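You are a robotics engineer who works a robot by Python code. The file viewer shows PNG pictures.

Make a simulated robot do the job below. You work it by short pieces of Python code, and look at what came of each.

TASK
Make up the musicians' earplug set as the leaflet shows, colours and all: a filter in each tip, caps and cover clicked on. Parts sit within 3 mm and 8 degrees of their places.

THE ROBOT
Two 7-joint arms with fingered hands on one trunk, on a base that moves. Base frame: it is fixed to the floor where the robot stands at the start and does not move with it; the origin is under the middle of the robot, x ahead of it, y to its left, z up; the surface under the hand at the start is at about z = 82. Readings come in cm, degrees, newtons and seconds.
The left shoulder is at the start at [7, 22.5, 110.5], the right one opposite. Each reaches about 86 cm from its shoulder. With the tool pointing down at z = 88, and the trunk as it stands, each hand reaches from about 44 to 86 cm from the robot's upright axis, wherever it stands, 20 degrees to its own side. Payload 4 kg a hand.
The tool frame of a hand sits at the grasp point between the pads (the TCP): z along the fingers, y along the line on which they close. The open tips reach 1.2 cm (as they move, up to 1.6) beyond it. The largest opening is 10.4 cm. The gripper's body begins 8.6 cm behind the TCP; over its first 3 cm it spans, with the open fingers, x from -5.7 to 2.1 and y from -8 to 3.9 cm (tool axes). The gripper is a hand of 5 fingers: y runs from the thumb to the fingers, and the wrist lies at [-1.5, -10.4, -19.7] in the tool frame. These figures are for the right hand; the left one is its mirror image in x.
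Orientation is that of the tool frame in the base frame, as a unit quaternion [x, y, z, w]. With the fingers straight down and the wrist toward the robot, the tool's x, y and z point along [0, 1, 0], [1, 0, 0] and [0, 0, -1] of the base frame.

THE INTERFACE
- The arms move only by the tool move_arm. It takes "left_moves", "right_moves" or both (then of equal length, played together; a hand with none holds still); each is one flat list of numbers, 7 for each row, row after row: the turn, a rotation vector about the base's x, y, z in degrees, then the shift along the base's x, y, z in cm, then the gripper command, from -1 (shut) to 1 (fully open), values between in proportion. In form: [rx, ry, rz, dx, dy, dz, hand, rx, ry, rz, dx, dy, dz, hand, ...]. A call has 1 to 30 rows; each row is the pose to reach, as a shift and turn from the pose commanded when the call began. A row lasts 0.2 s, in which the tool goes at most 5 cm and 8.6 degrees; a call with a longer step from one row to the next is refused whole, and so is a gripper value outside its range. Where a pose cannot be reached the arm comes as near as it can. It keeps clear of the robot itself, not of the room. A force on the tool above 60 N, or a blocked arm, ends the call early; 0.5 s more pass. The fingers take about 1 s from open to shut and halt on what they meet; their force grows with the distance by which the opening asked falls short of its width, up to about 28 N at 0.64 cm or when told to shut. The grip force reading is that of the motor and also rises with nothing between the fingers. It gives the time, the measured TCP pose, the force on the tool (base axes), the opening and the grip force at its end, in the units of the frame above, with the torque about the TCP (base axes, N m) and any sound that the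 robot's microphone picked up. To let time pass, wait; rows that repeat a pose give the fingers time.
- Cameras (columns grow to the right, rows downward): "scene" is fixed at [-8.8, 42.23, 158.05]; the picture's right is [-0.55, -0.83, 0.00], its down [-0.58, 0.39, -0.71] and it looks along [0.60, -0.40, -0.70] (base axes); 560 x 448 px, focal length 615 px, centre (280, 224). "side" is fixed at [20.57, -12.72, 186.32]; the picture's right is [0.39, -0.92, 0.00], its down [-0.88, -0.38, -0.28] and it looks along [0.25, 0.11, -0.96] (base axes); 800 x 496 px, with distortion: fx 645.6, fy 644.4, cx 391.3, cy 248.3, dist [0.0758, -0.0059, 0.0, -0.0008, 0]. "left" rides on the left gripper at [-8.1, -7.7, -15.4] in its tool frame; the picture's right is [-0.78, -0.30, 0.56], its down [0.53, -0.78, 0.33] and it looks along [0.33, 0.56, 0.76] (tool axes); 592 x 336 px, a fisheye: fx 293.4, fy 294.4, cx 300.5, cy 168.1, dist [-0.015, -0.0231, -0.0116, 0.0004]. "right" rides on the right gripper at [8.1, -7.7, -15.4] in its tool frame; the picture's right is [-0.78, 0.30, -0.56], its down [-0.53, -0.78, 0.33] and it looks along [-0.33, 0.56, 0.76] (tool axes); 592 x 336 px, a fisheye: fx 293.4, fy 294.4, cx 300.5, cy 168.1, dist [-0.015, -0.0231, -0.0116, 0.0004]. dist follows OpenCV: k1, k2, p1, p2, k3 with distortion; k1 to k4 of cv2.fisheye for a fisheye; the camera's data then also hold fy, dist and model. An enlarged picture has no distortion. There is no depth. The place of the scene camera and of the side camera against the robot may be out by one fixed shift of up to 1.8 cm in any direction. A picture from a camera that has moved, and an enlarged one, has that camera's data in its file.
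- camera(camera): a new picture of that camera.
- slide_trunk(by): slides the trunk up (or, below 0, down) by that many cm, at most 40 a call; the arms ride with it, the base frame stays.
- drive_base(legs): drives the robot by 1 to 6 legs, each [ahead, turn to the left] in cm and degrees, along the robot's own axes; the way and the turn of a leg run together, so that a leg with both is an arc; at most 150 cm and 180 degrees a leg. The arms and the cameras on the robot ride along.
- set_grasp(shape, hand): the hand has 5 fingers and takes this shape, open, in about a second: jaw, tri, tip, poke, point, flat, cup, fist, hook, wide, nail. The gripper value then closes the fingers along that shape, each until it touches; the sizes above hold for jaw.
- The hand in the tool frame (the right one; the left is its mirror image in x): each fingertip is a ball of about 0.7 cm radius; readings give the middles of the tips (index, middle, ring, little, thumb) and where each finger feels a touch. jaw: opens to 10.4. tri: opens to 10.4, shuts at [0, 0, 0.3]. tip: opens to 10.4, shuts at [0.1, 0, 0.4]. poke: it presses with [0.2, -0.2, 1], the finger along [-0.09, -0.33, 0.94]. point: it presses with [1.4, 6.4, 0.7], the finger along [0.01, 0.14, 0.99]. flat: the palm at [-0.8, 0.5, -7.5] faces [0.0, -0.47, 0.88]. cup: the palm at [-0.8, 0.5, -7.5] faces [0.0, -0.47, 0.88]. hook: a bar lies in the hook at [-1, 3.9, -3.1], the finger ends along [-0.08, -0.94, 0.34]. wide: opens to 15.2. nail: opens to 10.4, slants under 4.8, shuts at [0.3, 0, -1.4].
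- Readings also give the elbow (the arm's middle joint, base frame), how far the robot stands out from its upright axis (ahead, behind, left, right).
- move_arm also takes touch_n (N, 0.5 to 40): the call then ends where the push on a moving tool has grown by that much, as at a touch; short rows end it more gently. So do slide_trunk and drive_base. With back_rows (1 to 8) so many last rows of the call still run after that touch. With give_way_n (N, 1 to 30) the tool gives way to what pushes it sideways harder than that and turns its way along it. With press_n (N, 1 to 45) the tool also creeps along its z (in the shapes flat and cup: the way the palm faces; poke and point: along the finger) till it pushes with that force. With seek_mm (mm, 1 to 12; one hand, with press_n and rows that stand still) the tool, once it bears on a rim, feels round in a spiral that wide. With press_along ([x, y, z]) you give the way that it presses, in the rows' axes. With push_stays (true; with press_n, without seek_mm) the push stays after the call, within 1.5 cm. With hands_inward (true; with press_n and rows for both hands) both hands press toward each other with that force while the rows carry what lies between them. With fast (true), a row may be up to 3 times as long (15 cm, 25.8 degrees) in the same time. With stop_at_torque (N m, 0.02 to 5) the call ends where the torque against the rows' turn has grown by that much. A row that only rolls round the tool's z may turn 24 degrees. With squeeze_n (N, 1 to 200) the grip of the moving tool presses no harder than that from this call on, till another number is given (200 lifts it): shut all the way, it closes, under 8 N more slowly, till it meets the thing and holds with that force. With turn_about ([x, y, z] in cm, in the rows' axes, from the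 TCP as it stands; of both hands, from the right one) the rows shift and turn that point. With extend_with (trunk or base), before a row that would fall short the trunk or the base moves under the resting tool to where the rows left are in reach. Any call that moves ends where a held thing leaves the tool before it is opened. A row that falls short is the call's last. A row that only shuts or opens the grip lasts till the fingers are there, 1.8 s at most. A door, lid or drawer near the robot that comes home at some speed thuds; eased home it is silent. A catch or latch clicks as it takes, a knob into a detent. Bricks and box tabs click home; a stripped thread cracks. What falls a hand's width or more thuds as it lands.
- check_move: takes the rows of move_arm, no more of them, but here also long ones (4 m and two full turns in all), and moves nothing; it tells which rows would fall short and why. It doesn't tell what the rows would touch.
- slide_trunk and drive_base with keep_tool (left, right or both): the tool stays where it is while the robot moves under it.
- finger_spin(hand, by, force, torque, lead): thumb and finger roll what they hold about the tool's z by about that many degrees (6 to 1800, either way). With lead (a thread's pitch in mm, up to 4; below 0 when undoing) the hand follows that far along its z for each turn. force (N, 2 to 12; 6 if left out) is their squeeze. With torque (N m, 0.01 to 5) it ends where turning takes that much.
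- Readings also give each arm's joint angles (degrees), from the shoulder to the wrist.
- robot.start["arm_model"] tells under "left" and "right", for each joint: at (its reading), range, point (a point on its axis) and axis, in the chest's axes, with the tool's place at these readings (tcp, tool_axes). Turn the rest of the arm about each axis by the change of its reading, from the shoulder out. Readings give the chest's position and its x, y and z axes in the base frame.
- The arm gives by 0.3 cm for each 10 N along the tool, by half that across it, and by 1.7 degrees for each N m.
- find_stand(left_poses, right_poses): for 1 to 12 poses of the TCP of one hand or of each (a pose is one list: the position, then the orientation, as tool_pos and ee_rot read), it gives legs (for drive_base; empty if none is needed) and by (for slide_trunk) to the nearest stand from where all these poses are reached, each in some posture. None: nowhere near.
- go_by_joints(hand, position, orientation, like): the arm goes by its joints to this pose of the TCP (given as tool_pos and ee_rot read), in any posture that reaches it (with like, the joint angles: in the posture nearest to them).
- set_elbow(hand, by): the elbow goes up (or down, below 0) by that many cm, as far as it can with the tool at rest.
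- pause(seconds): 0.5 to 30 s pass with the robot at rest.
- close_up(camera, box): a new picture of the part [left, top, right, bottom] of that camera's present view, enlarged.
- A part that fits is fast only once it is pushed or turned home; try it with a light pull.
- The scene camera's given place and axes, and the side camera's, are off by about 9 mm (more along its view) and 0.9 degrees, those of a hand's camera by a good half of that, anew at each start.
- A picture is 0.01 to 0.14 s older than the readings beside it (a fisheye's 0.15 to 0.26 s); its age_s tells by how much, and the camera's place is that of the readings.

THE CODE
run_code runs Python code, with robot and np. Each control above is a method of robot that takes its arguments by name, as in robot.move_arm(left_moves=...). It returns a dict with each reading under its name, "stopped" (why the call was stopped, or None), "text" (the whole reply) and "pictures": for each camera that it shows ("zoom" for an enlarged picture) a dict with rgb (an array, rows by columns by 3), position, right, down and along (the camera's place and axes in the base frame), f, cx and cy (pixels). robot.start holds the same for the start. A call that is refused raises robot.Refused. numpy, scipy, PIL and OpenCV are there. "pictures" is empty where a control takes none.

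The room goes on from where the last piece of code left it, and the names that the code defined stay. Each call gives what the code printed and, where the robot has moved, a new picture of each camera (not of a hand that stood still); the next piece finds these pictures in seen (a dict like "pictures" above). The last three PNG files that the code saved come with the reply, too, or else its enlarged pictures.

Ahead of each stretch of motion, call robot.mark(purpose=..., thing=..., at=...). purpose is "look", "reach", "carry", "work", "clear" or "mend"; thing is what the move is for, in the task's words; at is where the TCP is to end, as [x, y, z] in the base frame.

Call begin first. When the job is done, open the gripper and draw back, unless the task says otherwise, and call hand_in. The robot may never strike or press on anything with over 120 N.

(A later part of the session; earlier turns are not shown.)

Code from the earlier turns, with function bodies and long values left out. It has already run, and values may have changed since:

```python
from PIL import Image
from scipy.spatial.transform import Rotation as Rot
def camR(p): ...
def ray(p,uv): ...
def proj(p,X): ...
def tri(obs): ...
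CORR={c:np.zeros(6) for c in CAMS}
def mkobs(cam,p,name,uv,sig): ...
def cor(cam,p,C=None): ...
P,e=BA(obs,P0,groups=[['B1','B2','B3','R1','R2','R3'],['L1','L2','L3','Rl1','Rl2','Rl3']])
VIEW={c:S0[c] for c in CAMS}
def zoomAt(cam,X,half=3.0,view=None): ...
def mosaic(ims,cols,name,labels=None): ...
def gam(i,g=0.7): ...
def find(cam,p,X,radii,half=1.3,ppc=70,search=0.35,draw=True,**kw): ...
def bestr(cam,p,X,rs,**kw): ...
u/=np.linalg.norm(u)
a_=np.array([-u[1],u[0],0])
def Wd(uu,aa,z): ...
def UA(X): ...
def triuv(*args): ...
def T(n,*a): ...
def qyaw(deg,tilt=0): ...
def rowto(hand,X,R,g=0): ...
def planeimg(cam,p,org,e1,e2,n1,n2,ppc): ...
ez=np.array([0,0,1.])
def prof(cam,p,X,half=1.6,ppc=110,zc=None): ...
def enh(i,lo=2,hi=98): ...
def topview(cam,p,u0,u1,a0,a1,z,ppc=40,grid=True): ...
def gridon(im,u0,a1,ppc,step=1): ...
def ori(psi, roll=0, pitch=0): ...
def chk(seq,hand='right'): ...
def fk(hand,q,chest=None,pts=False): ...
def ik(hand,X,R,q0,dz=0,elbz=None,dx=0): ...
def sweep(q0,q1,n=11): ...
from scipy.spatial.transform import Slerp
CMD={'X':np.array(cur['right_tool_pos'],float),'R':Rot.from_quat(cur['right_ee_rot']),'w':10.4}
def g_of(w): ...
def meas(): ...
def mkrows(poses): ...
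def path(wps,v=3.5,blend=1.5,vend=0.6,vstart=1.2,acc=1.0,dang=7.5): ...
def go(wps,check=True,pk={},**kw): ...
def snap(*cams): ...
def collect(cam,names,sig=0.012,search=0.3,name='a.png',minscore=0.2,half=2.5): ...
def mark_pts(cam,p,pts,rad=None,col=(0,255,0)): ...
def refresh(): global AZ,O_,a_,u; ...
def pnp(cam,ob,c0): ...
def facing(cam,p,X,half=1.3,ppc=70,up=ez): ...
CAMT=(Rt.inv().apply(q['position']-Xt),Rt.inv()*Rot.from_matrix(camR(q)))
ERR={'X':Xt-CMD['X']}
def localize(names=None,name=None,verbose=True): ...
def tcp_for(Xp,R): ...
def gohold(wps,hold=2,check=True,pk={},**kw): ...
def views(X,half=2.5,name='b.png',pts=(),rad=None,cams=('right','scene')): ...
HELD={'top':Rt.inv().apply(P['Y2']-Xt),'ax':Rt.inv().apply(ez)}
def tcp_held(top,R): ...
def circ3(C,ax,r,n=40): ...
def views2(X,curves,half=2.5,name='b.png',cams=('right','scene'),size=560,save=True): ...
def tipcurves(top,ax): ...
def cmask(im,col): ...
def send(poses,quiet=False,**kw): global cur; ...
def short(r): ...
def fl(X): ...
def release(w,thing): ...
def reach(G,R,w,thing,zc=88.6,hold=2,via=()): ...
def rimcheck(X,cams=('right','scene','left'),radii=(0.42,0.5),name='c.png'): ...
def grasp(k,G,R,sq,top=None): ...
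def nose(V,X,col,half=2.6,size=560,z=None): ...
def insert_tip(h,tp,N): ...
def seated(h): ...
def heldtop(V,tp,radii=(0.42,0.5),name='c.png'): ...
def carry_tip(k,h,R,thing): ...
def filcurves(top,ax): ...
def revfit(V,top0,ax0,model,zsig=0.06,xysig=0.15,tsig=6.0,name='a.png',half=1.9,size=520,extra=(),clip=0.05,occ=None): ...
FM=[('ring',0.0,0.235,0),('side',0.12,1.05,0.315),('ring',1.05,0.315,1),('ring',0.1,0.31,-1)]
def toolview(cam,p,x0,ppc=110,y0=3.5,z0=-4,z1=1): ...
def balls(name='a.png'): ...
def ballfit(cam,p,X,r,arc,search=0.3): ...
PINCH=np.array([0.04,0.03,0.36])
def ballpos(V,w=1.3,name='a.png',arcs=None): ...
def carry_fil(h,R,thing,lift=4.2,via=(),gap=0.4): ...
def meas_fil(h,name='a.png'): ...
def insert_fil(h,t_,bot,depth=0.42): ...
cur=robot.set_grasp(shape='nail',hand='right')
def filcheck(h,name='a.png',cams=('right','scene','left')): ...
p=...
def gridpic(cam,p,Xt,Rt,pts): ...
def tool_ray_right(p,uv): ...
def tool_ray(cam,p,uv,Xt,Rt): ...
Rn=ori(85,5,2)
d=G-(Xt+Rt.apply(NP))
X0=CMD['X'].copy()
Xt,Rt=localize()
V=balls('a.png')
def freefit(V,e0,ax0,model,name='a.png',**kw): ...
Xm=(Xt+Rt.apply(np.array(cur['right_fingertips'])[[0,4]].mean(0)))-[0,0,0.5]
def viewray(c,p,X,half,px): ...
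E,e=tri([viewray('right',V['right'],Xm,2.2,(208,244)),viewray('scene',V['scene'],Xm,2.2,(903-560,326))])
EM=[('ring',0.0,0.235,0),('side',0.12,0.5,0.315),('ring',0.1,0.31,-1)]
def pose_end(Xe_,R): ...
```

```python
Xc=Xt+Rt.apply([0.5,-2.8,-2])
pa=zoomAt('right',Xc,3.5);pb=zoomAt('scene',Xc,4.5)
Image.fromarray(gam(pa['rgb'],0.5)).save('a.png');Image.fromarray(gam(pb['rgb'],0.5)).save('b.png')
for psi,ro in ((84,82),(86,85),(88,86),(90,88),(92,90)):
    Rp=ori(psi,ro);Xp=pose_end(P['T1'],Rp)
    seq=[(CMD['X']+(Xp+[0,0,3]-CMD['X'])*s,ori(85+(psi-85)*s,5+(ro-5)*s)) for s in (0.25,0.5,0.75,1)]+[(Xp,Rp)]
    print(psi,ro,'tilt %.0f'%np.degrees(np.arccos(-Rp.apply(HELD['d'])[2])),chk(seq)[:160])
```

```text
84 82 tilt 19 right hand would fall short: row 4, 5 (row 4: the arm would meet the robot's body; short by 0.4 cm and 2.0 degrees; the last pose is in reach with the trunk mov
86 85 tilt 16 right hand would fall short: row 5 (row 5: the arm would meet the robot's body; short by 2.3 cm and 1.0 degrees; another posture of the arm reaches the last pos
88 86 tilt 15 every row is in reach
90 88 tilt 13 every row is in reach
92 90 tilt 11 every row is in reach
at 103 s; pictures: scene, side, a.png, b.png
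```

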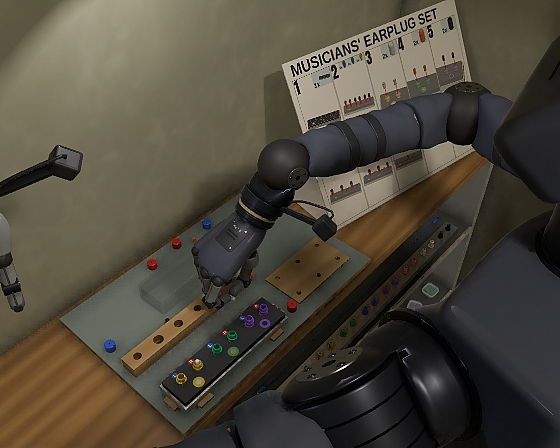

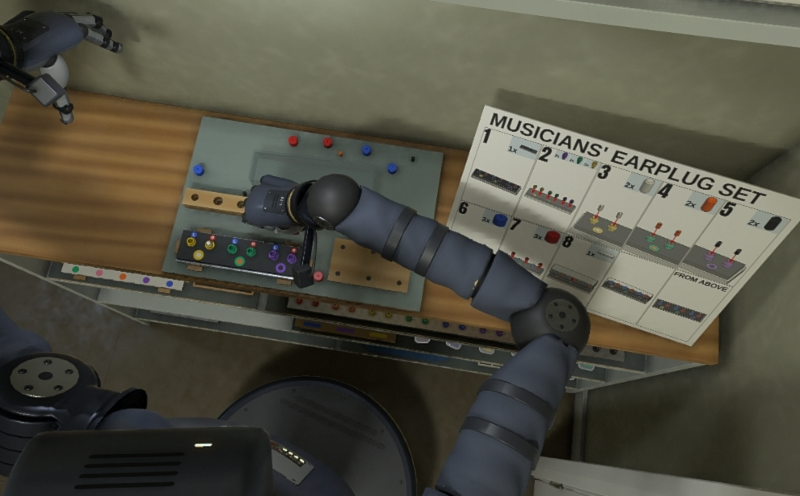

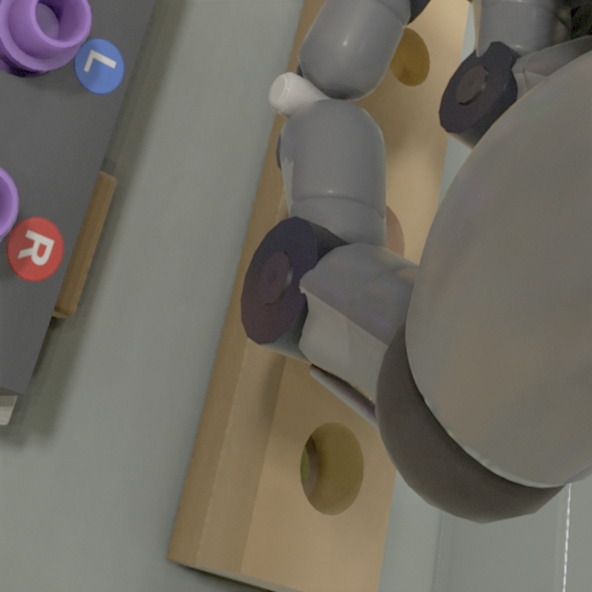

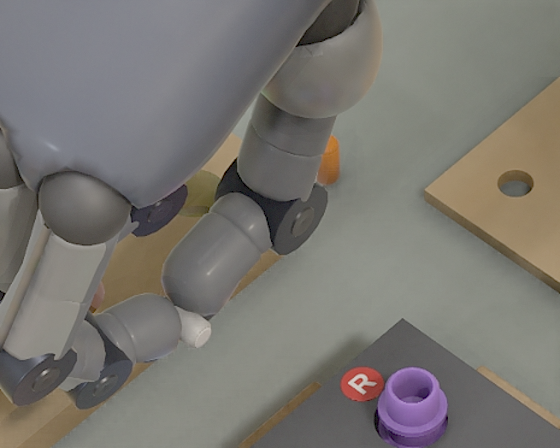

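```python
IP,e=tri([tool_ray('scene',pb,(302,222),Xt,Rt),tool_ray_right(pa,(273,279))]);print(IP,e)
rng=np.random.default_rng(1)
def sph(c,r,n=400): v=rng.normal(size=(n,3));return np.asarray(c)+r*v/np.linalg.norm(v,axis=1,keepdims=True)
def cap(a,b,r): return np.vstack([sph(np.asarray(a)+(np.asarray(b)-a)*s,r,200) for s in np.linspace(0,1,7)])
IPc=IP-[0.88,0,0];t=np.linspace(0,2*np.pi,40)
disc=np.vstack([IPc+np.c_[np.full(40,x),rr*np.cos(t),rr*np.sin(t)] for x in (0.85,0.4,0) for rr in (0.82,0.5,0.1)])
THUMB=np.vstack([cap(np.array([0.36,-1.0,-1.5]),IPc,0.76),disc,cap(IPc,[0.2,-4.6,-4.8],0.75),sph([0.2,-4.6,-4.8],1.15),sph([0.2,-4,-6.5],1.8,1500)])
def cyl_dist(Wp,c,r,ztop):
    dr=np.hypot(*(Wp[:,:2]-c[:2]).T)-r;dz=Wp[:,2]-ztop
    return np.min(np.where((dr<0)&(dz<0),np.maximum(dr,dz),np.hypot(np.maximum(dr,0),np.maximum(dz,0))))
def clear(Rp,ins=0.12):
    Wp=(P['T1']-[0,0,ins]-Rp.apply(HELD['end']))+Rp.apply(THUMB)
    return [round(float(x),2) for x in (cyl_dist(Wp,P['T2']+[0.05,-0.05,0],0.31,P['T2'][2]+0.41),cyl_dist(Wp,P['T2'],0.5,P['T2'][2]),cyl_dist(Wp,P['T3'],0.5,P['T3'][2]),cyl_dist(Wp,P['T1'],0.5,P['T1'][2]))]
for psi,ro in ((80,75),(80,78),(82,80),(84,80),(88,86),(92,90),(131,75),(131,80),(135,72),(140,72),(135,80)):
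    print(psi,ro,clear(ori(psi,ro)))
```

```text
[ 0.83 -3.16 -2.11] [0.030206209683672096, 0.030206209683668887]
80 75 [0.33, 0.33, 2.79, 0.08]
80 78 [0.35, 0.33, 2.8, 0.07]
82 80 [0.27, 0.3, 2.73, 0.07]
84 80 [0.16, 0.3, 2.66, 0.07]
88 86 [0.0, 0.28, 2.53, 0.07]
92 90 [-0.15, 0.26, 2.41, 0.06]
131 75 [0.32, 0.65, 0.58, 0.08]
131 80 [0.17, 0.52, 0.22, 0.07]
135 72 [0.53, 0.78, 0.73, 0.09]
140 72 [0.73, 0.89, 0.71, 0.09]
135 80 [0.32, 0.56, 0.06, 0.07]
at 103 s; pictures: none, as the robot has not moved
```

```python
ERR['X']=np.array([0.1,-0.13,0.0])
for psi,ro in ((82,80),(81,79),(81,78),(80,77)):
    Rp=ori(psi,ro);Xp=pose_end(P['T1']+[0,0,0.55],Rp)
    wps=[(CMD['X']+(Xp-CMD['X'])*0.3+[0,0,1.3],ori(85+(psi-85)*0.3,5+(ro-5)*0.3,1.4),0),(Xp+[0,0,1.2],Rp,0),(Xp,Rp,0)]
    ps=path(wps,vstart=0.6,vend=0.3,acc=0.6,blend=1.0,dang=7)
    t=robot.check_move(right_moves=mkrows(ps+[(Xp-[0,0,0.8],Rp,0)]))['text'];print(psi,ro,len(ps),t[:150])
    if t.startswith('every'): break
else: raise RuntimeError('none')
robot.mark(purpose='carry',thing='white filter',at=fl(Xp-[0,0,0.7]))
send(ps+[ps[-1]]*3)
snap()
Xt,Rt=CMD['X']+ERR['X'],CMD['R']
p=VIEW['right'];Rn_=camR(p);CORR['right']=np.r_[Rn_.T@(Xt+Rt.apply(CAMT[0])-p['position']),Rot.from_matrix(Rn_.T@(Rt*CAMT[1]).as_matrix()).as_rotvec()]
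E=Xt+Rt.apply(HELD['end']);d=Rt.apply(HELD['d'])
V=views2(P['T1']+[0,0,0.6],[circ3(E,d,0.235,20),circ3(E-1.2*d,d,0.235,20),circ3(P['T1'],ez,0.5,30)],half=2.2,cams=('right','scene','left'),size=480,name='a.png')
```

```text
82 80 13 right hand would fall short: row 12, 13, 14 (row 12: the arm would meet the robot's body; short by 0.8 cm and 3.0 degrees; the last pose is in reach w
81 79 13 right hand would fall short: row 12, 13, 14 (row 12: the arm would meet the robot's body; short by 0.9 cm and 3.0 degrees; the last pose is in reach w
81 78 13 right hand would fall short: row 12, 13, 14 (row 12: the arm would meet the robot's body; short by 0.7 cm and 2.0 degrees; the last pose is in reach w
80 77 13 right hand would fall short: row 12, 13, 14 (row 12: the arm would meet the robot's body; short by 0.7 cm and 2.0 degrees; the last pose is in reach w
Traceback (most recent call last):
  File "code66", line 9, in <module>
    else: raise RuntimeError('none')
          ^^^^^^^^^^^^^^^^^^^^^^^^^^
RuntimeError: none
at 103 s; pictures: scene, side
```

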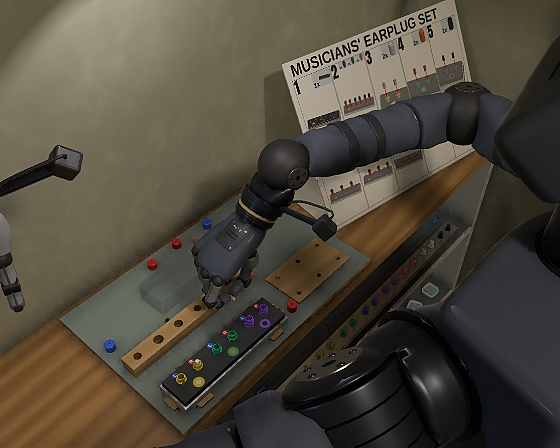

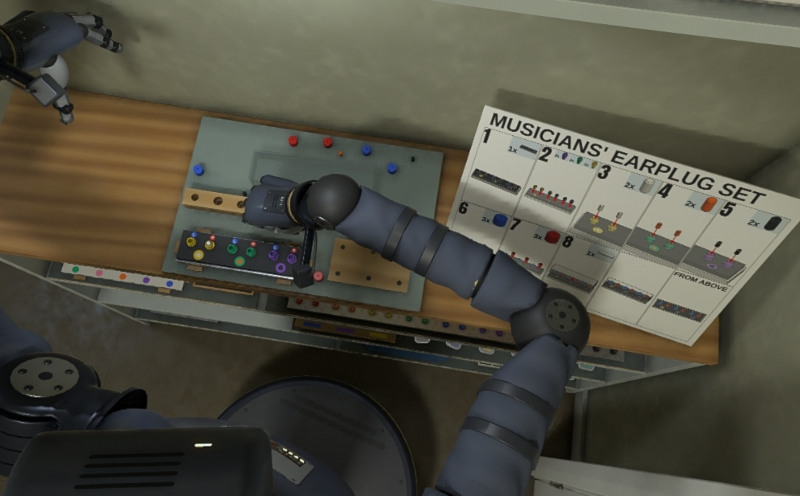

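```python
def ori2(psi,ro,dl): return ori(psi,ro)*Rot.from_euler('z',dl,degrees=True)
print(ori2(90,90,5).apply([0,-1,0]))
sgn=1 if ori2(90,90,5).apply([0,-1,0])[2]>0 else -1
for psi,ro,dl in ((88,82,4),(90,85,5),(92,88,7),(95,90,9),(100,92,10),(105,95,10),(110,95,9),(120,92,7),(124,88,5)):
    Rp=ori2(psi,ro,sgn*dl);Xp=pose_end(P['T1']+[0,0,0.55],Rp)
    Rm=Slerp([0,1],Rot.concatenate([CMD['R'],Rp]))(0.3)
    wps=[(CMD['X']+(Xp-CMD['X'])*0.3+[0,0,1.3],Rm,0),(Xp+[0,0,1.2],Rp,0),(Xp,Rp,0)]
    ps=path(wps,vstart=0.6,vend=0.3,acc=0.6,blend=1.0,dang=7)
    t=robot.check_move(right_moves=mkrows(ps+[(Xp-[0,0,0.8],Rp,0)]))['text']
    print(psi,ro,dl,'tilt %.0f'%np.degrees(np.arccos(-Rp.apply(HELD['d'])[2])),clear(Rp),'cam',UA(Xp+Rp.apply([8.5,-8.4,-16.4])),t[:90])
```

```text
[ 0.25 -0.96 -0.09]
88 82 4 tilt 20 [0.08, 0.48, 2.6, 0.09] cam [  7.93 -16.42  82.3 ] every row is in reach
right fingertips at the last pose, as now bent (base frame): [[33.8,
90 85 5 tilt 17 [0.11, 0.51, 2.57, 0.09] cam [  8.61 -15.86  81.61] every row is in reach
right fingertips at the last pose, as now bent (base frame): [[33.8,
92 88 7 tilt 16 [0.2, 0.58, 2.57, 0.09] cam [  9.37 -15.23  81.09] every row is in reach
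right fingertips at the last pose, as now bent (base frame): [[33.7,
95 90 9 tilt 16 [0.28, 0.64, 2.56, 0.1] cam [ 10.35 -14.48  80.87] every row is in reach
right fingertips at the last pose, as now bent (base frame): [[33.6,
100 92 10 tilt 16 [0.3, 0.64, 2.19, 0.1] cam [ 11.64 -13.29  80.5 ] every row is in reach
right fingertips at the last pose, as now bent (base frame): [[33.5,
105 95 10 tilt 14 [0.25, 0.57, 1.69, 0.09] cam [ 12.66 -11.87  79.72] every row is in reach
right fingertips at the last pose, as now bent (base frame): [[33.5,
110 95 9 tilt 13 [0.19, 0.5, 1.2, 0.08] cam [ 13.55 -10.73  79.55] every row is in reach
right fingertips at the last pose, as now bent (base frame): [[33.4,
120 92 7 tilt 13 [0.09, 0.47, 0.46, 0.08] cam [15.2  -8.6  80.02] every row is in reach
right fingertips at the last pose, as now bent (base frame): [[33.4,
124 88 5 tilt 15 [0.1, 0.49, 0.42, 0.08] cam [15.83 -8.01 80.78] every row is in reach
right fingertips at the last pose, as now bent (base frame): [[33.4,
at 103 s; pictures: scene, side
```

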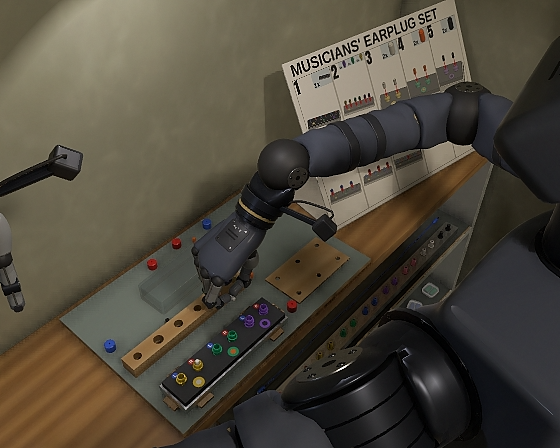

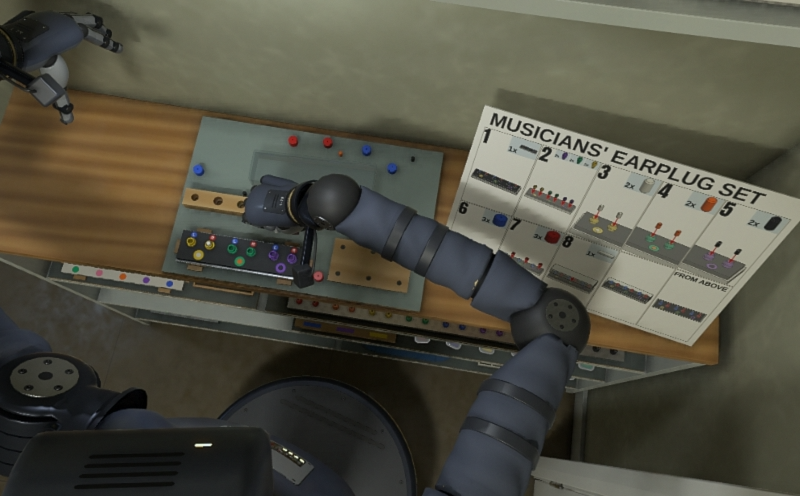

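```python
Rp=ori2(97,92,sgn*9);Xp=pose_end(P['T1']+[0,0,0.55],Rp)
Rm=Slerp([0,1],Rot.concatenate([CMD['R'],Rp]))(0.3)
wps=[(CMD['X']+(Xp-CMD['X'])*0.3+[0,0,1.5],Rm,0),(Xp+[0,0,1.3],Rp,0),(Xp,Rp,0)]
robot.mark(purpose='carry',thing='white filter',at=fl(Xp-[0,0,0.7]))
gohold(wps,hold=3,pk=dict(vstart=0.6,vend=0.3,acc=0.6,blend=1.0,dang=7))
print(cur['right_joint angles'],cur['right_elbow'])
def nominal():
    snap();Xt,Rt=CMD['X']+ERR['X'],CMD['R'];ERR['T']=(Xt,Rt)
    p=VIEW['right'];Rn_=camR(p);CORR['right']=np.r_[Rn_.T@(Xt+Rt.apply(CAMT[0])-p['position']),Rot.from_matrix(Rn_.T@(Rt*CAMT[1]).as_matrix()).as_rotvec()]
    return Xt,Rt
Xt,Rt=nominal()
E=Xt+Rt.apply(HELD['end']);d=Rt.apply(HELD['d'])
V=views2(P['T1']+[0,0,0.6],[circ3(E,d,0.235,20),circ3(E-1.2*d,d,0.235,20),circ3(P['T1'],ez,0.5,30)],half=2.2,cams=('right','scene','left'),size=480,name='a.png')
```

```text
t 107.1 uaz [-0.52  1.07 87.83] F [0.5, -0.2, -0.6] w 0.03 gf 5.3 stop  | right_mean force: [0.17, 0.05, 0.14] / right_touch: [[0.26, 0.07, -1.0], -, -, -, [0.39, -0.58, -0.95]]
[49.9, -5.8, -102.9, 105.1, -33.4, -56.8, -15.0] [31.62, -17.11, 89.37]
at 107 s; pictures: scene, right, side, a.png
```

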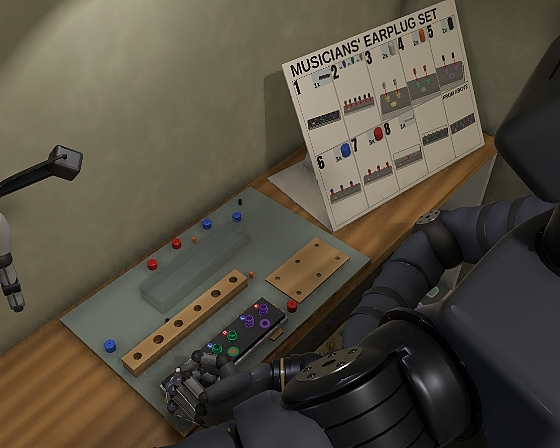

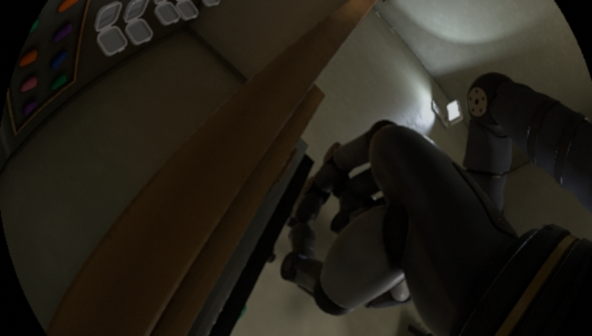

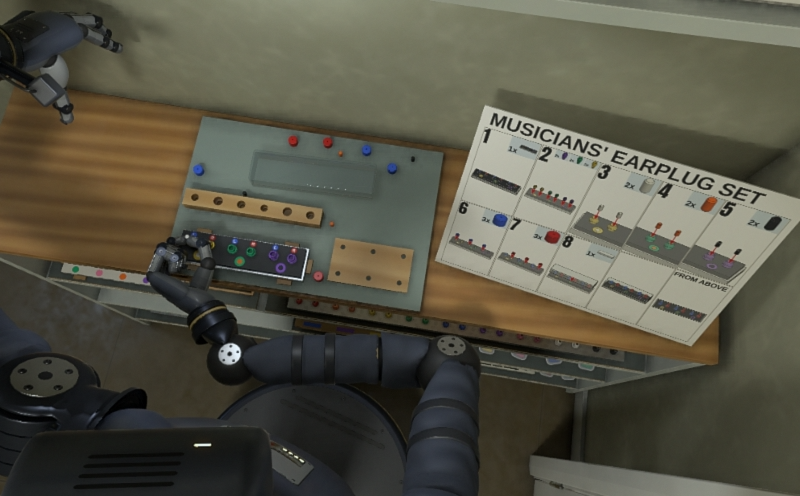

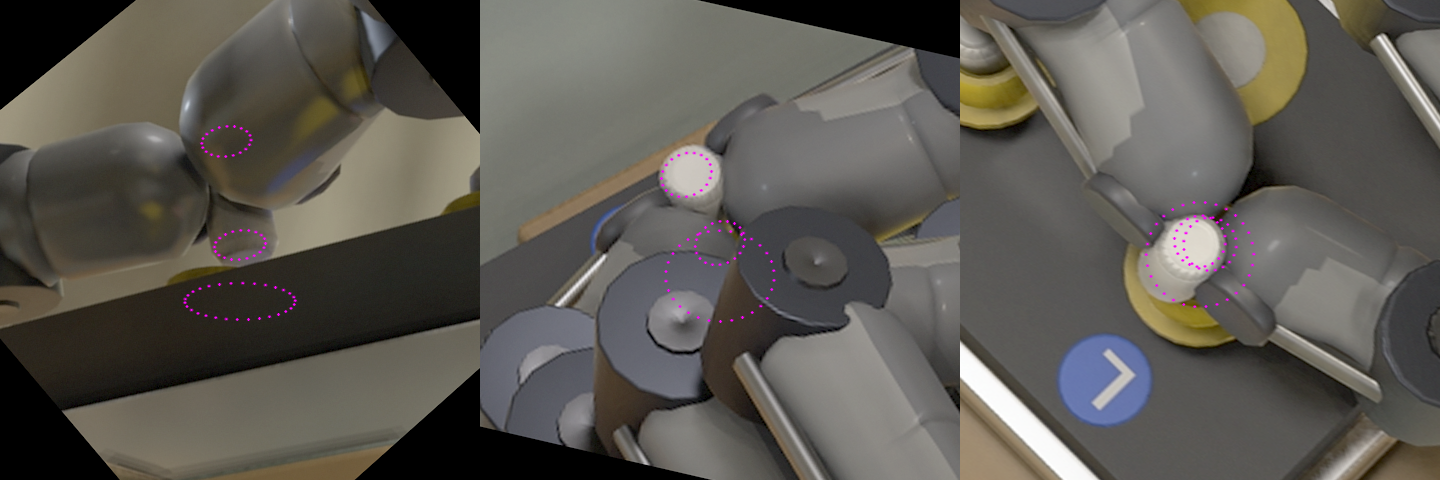

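```python
ob=collect('left',['L1','C1','L2','Rl2','C2','L3','B1','R1','R2','B2'],name=None);c,e=pnp('left',ob,CORR['left']);print([(o['name'],round(float(x),3)) for o,x in zip(ob,e)],c[:3],CORR['left'][:3]);CORR['left']=c
Xc=E-0.6*d
ims=views2(Xc,[circ3(E,d,0.235,12),circ3(E-1.2*d,d,0.235,24)],half=1.3,cams=('right','scene','left','side'),size=560,save=False)
mosaic(ims,2,'a.png');
```

```text
[('L1', 0.014), ('C1', 0.004), ('L2', 0.003), ('Rl2', 0.008), ('B1', 0.014), ('R1', 0.002), ('R2', 0.006), ('B2', 0.004)] [-0.48 -0.02  0.2 ] [-0.49  0.05  0.27]
at 107 s; pictures: a.png
```

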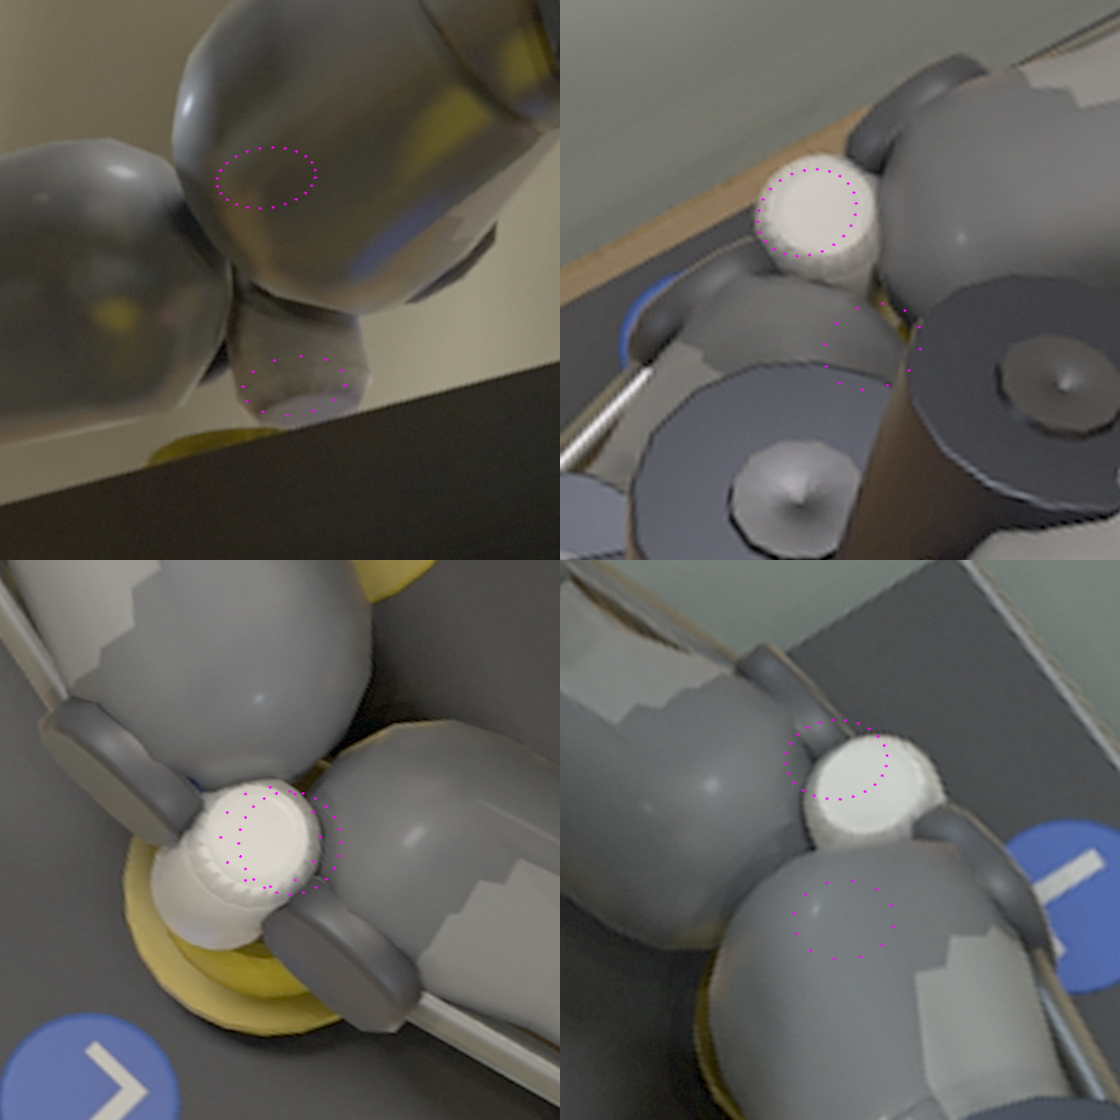

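```python
def vray(c,Xc,half,size,px,view=None):
    q=cor(c,view or VIEW[c]);d=Xc-q['position'];d/=np.linalg.norm(d);e1=np.cross(d,ez);e1/=np.linalg.norm(e1);e2=np.cross(d,e1)
    ppc=size/2/half;W=Xc+(px[0]-size/2)/ppc*e1+(px[1]-size/2)/ppc*e2;v=W-q['position'];return q['position'],v/np.linalg.norm(v)
Tp,e=tri([vray('scene',Xc,1.3,560,(255,205)),vray('left',Xc,1.3,560,(263,272)),vray('side',Xc,1.3,560,(315,226))]);print('top',UA(Tp),e)
o,v=vray('left',Xc,1.3,560,(215,324));
ts=np.linspace(30,40,2001);Wl=o+ts[:,None]*v;k=np.argmin(np.abs(np.linalg.norm(Wl-Tp,axis=1)-1.08)+(Wl[:,2]>Tp[2])*9);dd=(Wl[k]-Tp)/1.08
Ft=Tp+1.2*dd;print('foot',UA(Ft),'dir',dd@u,dd@a_,dd[2],'rim',UA(P['T1']))
print('tool',Rt.inv().apply(Tp-Xt),Rt.inv().apply(Ft-Xt),Rt.inv().apply(dd))
o,v=vray('right',Xc,1.3,560,(308,412));print('miss',np.cross(Ft-o,v))
Vs={c:zoomAt(c,Xc,2.0) for c in ('left','scene','side')}
t,ax=freefit(Vs,Tp,-dd,FM,name='a.png',half=1.3,size=420,tsig=8,zsig=0.1);print(UA(t),UA(t-1.2*ax),-ax@u,-ax@a_)
```

```text
top [-0.11  0.3  87.86] [0.03888262190190048, 0.04471616000470304, 0.041345489820886004]
foot [ 0.07  0.43 86.69] dir 0.15210902028342518 0.11357291296560551 -0.9813715556961105 rim [ 0.02  0.08 86.28]
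tool [ 0.15 -0.32 -0.78] [ 1.35 -0.33 -0.7 ] [ 1.   -0.01  0.06]
miss [ 0.04 -0.12  0.18]
fit shift [ 0.01  0.01 -0.05] tilt xy deg [1.3  0.15] score 0.70
[-0.11  0.32 87.82] [ 0.07  0.43 86.63] 0.14922433752233483 0.09113079182972049
at 107 s; pictures: a.png
```

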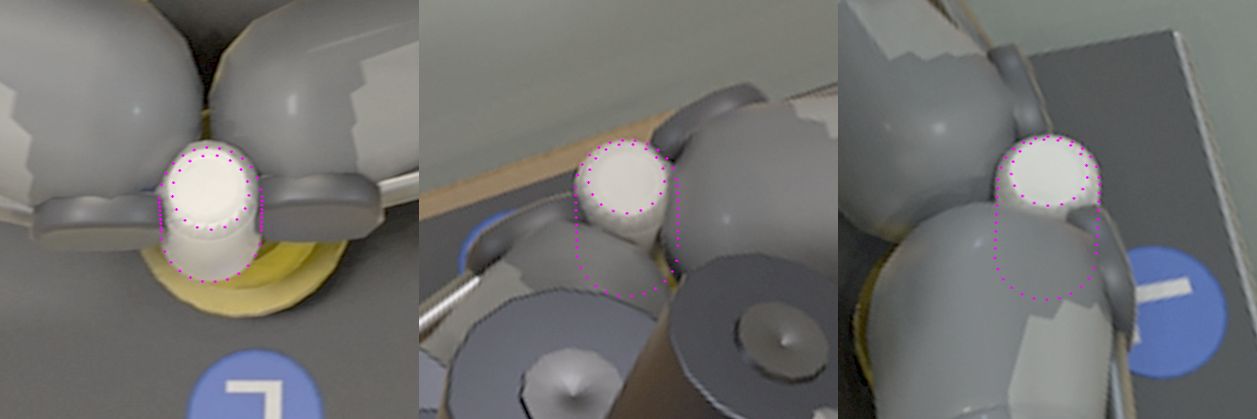

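```python
Ft=t-1.2*ax;Tp=t.copy()
d=(P['T1']+0.02*u)-Ft;dz=-d[2];d[2]=0;X0=CMD['X'].copy();R=CMD['R']
send([(X0+0.7*d,R,0),(X0+d-[0,0,0.05],R,0),(X0+d-[0,0,dz*0.7],R,0),(X0+d-[0,0,dz+0.1],R,0),(X0+d-[0,0,dz+0.28],R,0),(X0+d-[0,0,dz+0.28],R,0),(X0+d-[0,0,dz+0.28],R,0)],touch_n=2.0)
Xt,Rt=nominal()
ob=collect('left',['L1','C1','L2','Rl2','C2','L3','B1','R1','R2','B2'],name=None);c,e=pnp('left',ob,CORR['left']);CORR['left']=c
Tp2=Tp+CMD['X']-X0
Vs={c:zoomAt(c,Tp2-0.5*ez,2.0) for c in ('left','scene','side')}
t,ax=freefit(Vs,Tp2,ax,FM,name='a.png',half=1.3,size=420,tsig=8,zsig=0.1);print(UA(t),UA(t-1.2*ax),-ax@u,-ax@a_,UA(P['T1']))
```

```text
t 108.7 uaz [-0.54  0.81 87.23] F [0.2, 0.4, 1.3] w 0.03 gf 4.9 stop  | right_mean force: [-0.36, 0.23, 0.79] / right_touch: [[0.38, 0.15, -0.84], -, -, -, [0.36, -0.4, -0.9]]
fit shift [0.03 0.02 0.06] tilt xy deg [-2.84 -2.16] score 0.70
[-0.16 -0.   87.23] [-0.01  0.18 86.06] 0.12466753450314663 0.14823065594460255 [ 0.02  0.08 86.28]
at 109 s; pictures: scene, right, side, a.png
```

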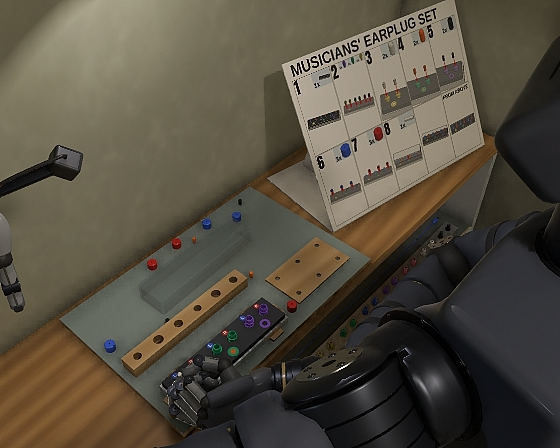

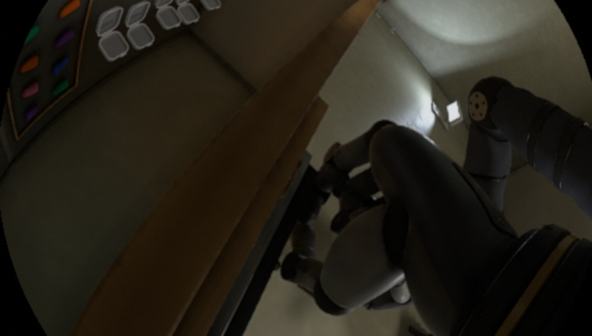

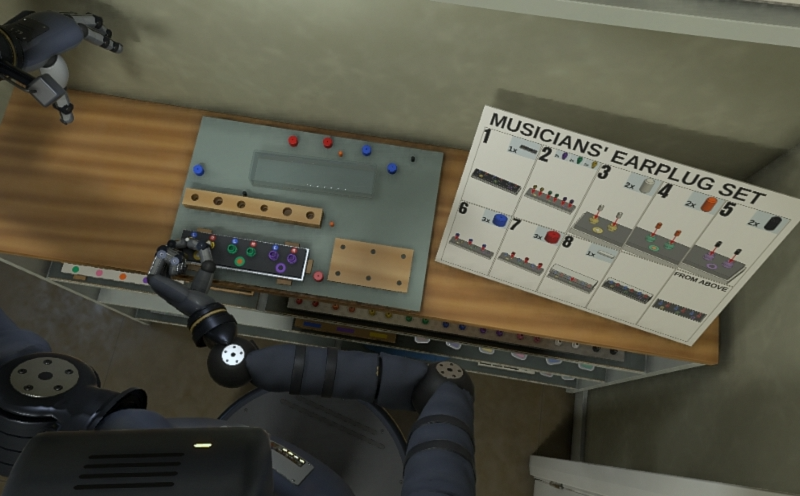

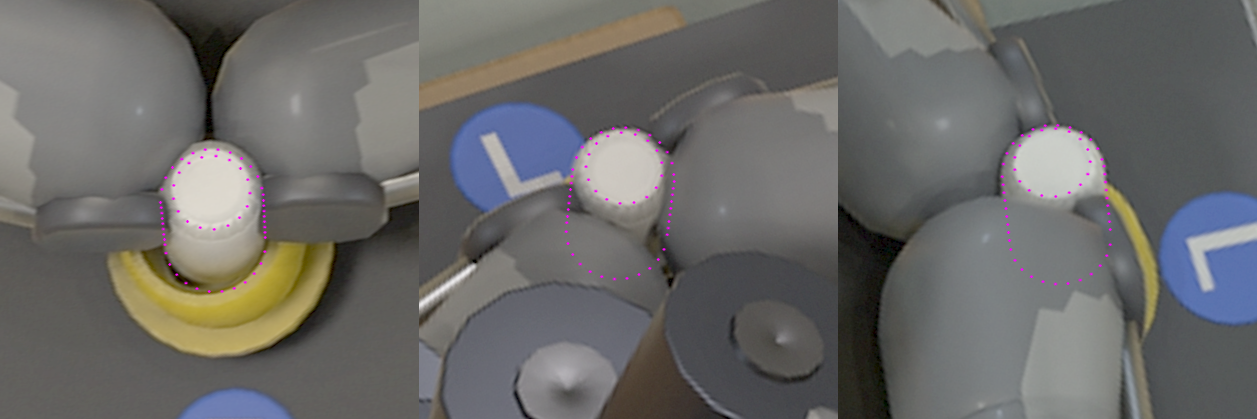

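```python
release(1.1,'white filter');short(cur)
X0=CMD['X'].copy();R=CMD['R']
Rf=ori(5,0,3)
Ga=P['O1'].copy();Ga[2]=88.3
Xa=Ga-Rf.apply(PINCH)-ERR['X']
snap();Vs=views2(P['T1']+0.4*ez,[],half=1.6,cams=('left','scene','side'),size=420,name='a.png')
```

```text
t 110.0 uaz [-0.53  0.83 87.2 ] F [0.3, -0.9, -0.7] w 1.11 gf 0.0 stop  | right_mean force: [-0.21, 0.05, 0.28]
at 110 s; pictures: scene, right, side, a.png
```

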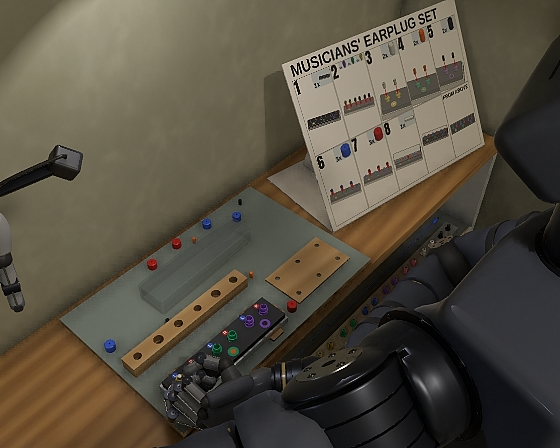

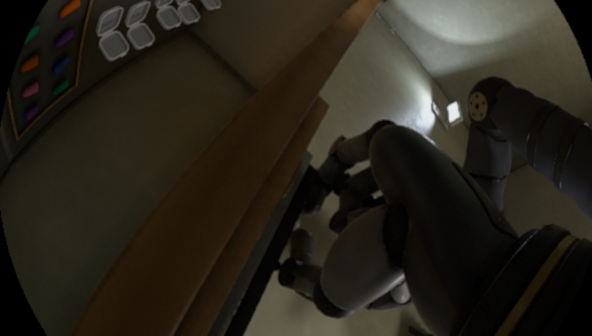

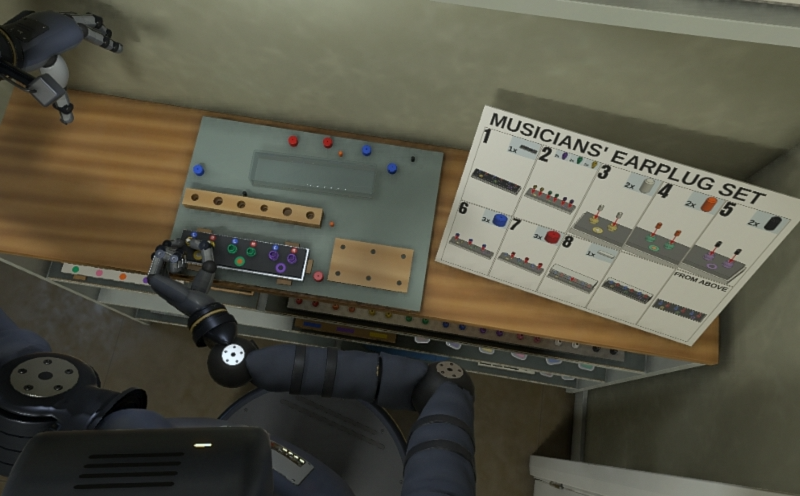

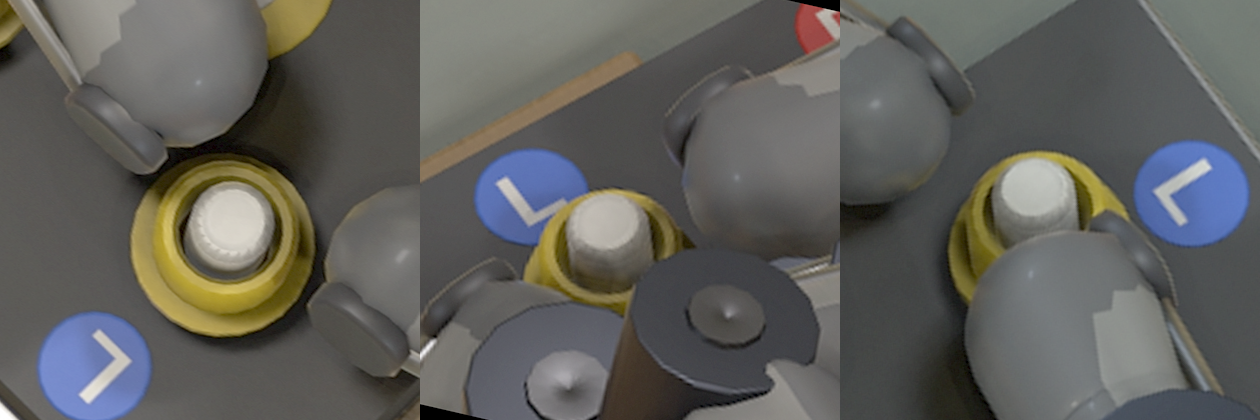

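```python
def predict(ps,step=3):
    q=np.array(cur['right_joint angles'],float);dz=cur['chest position'][2]-110.53
    for i,(X,R,w) in enumerate(ps):
        q,e,pts=ik('right',X,R,q,dz)
        if i%step==0 or i==len(ps)-1: print(i,np.round(q),'e%.2f'%e,'elbow',UA(pts[3]),'wrist',UA(pts[5]),'cam',UA(X+R.apply([8.5,-8.4,-16.4])))
wps=[(X0+[0,0,2.2],R,1.1,1.2),(Wd(5,2.5,90.5),ori(85,45,2),1.1),(Wd(14,5.5,90),ori(45,8,3),1.1),(Xa,Rf,1.1)]
ps=path(wps,vstart=0.6,vend=0.5,acc=0.7,blend=1.2,dang=8);print(len(ps));predict(ps)
print(robot.check_move(right_moves=mkrows(ps))['text'][:200])
```

```text
21
0 [ 42.  -5. -97. 106. -34. -53. -24.] e0.00 elbow [ 42.46 -16.64  86.55] wrist [ 11.7  -17.83  90.7 ] cam [ 10.8  -14.24  80.62]
3 [ 44.  -6. -90. 111. -16. -62. -27.] e0.00 elbow [ 42.14 -15.64  87.48] wrist [ 12.4  -16.94  96.36] cam [ 11.18 -15.89  85.74]
6 [ 44.  -7. -78. 113.   6. -74. -25.] e0.00 elbow [ 41.41 -14.93  88.2 ] wrist [ 13.99 -13.44 102.71] cam [ 11.93 -16.34  92.57]
9 [ 43.  -9. -66. 112.  16. -84. -18.] e0.00 elbow [ 40.47 -15.25  87.9 ] wrist [ 16.    -9.79 106.24] cam [ 12.14 -15.05  97.71]
12 [ 40. -11. -56. 111.  17. -93.  -7.] e0.00 elbow [ 39.48 -16.09  87.15] wrist [ 18.6   -6.53 108.07] cam [ 12.15 -12.22 101.64]
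15 [  38.  -12.  -47.  109.   16. -101.    5.] e0.00 elbow [ 38.78 -16.78  86.58] wrist [ 21.66  -3.71 108.96] cam [ 12.91  -8.12 104.56]
18 [  34.  -12.  -45.  112.    3. -105.   19.] e0.00 elbow [ 38.69 -18.33  85.28] wrist [ 22.96  -4.36 108.13] cam [ 12.86  -5.07 104.54]
20 [  33.  -12.  -44.  112.   -4. -107.   27.] e0.00 elbow [ 38.43 -18.89  84.87] wrist [ 23.45  -4.24 107.81] cam [ 13.29  -2.9  104.6 ]
every row is in reach
right fingertips at the last pose, as now bent (base frame): [[47.3, 9.7, 89.9], [46.1, 7.9, 93.4], [46.3, 6.2, 94.3], [46.6, 5.1, 94.9], [44.9, 8.7, 89.9]]
at 110 s; pictures: scene, side
```

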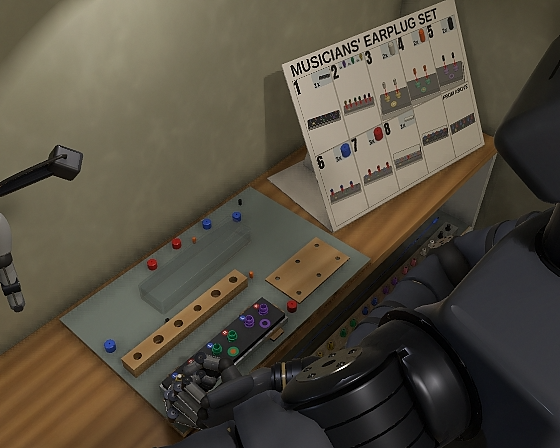

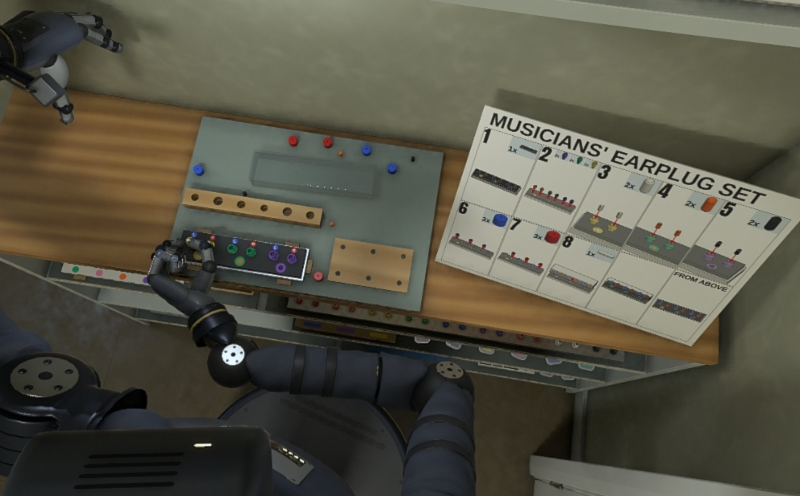

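```python
robot.mark(purpose='reach',thing='orange filter',at=fl(P['O1']+[0,0,0.2]))
send(ps);print(cur['right_joint angles'],cur['right_elbow'])
cur=robot.set_grasp(shape='tip',hand='right');CMD['w']=10.4
Xt,Rt=localize()
filcheck('H1',name='a.png',cams=('scene','left','side'));filcheck('H2',name='b.png',cams=('scene','left','side'))
for k in ('O1','O2','K1','K2'):
    Vs={}
    for c in ('scene','side','left','right'):
        q=cor(c,VIEW[c]);uv=proj(q,P[k])[0];H,W=VIEW[c]['rgb'].shape[:2]
        if 10<uv[0]<W-10 and 10<uv[1]<H-10: Vs[c]=zoomAt(c,P[k],2.5)
    if k=='O1':
        views2(P[k],filcurves(P[k],ez),half=2.5,cams=list(Vs),size=350,name='c.png')
```

```text
t 114.7 uaz [21.01  7.2  88.42] F [0.0, 0.0, -0.4] w 1.12 gf 0.1 stop  | 
[60.3, 7.2, -68.4, 111.6, 28.0, -99.4, 61.9] [36.11, -25.18, 95.19]
marks 10/10 true-cmd [ 0.06 -0.04 -0.17] [0.15 0.32 0.33] bad []
fit shift [-0.06  0.19  0.05] tilt xy deg [-1.81 -0.48] score 0.86
H1 filter top - rim [-0.06  0.19  0.45]
fit shift [ 0.05 -0.01  0.08] tilt xy deg [-0.59  0.8 ] score 0.87
H2 filter top - rim [ 0.05 -0.01  0.48]
at 136 s; pictures: scene, right, side, a.png, b.png, c.png
```

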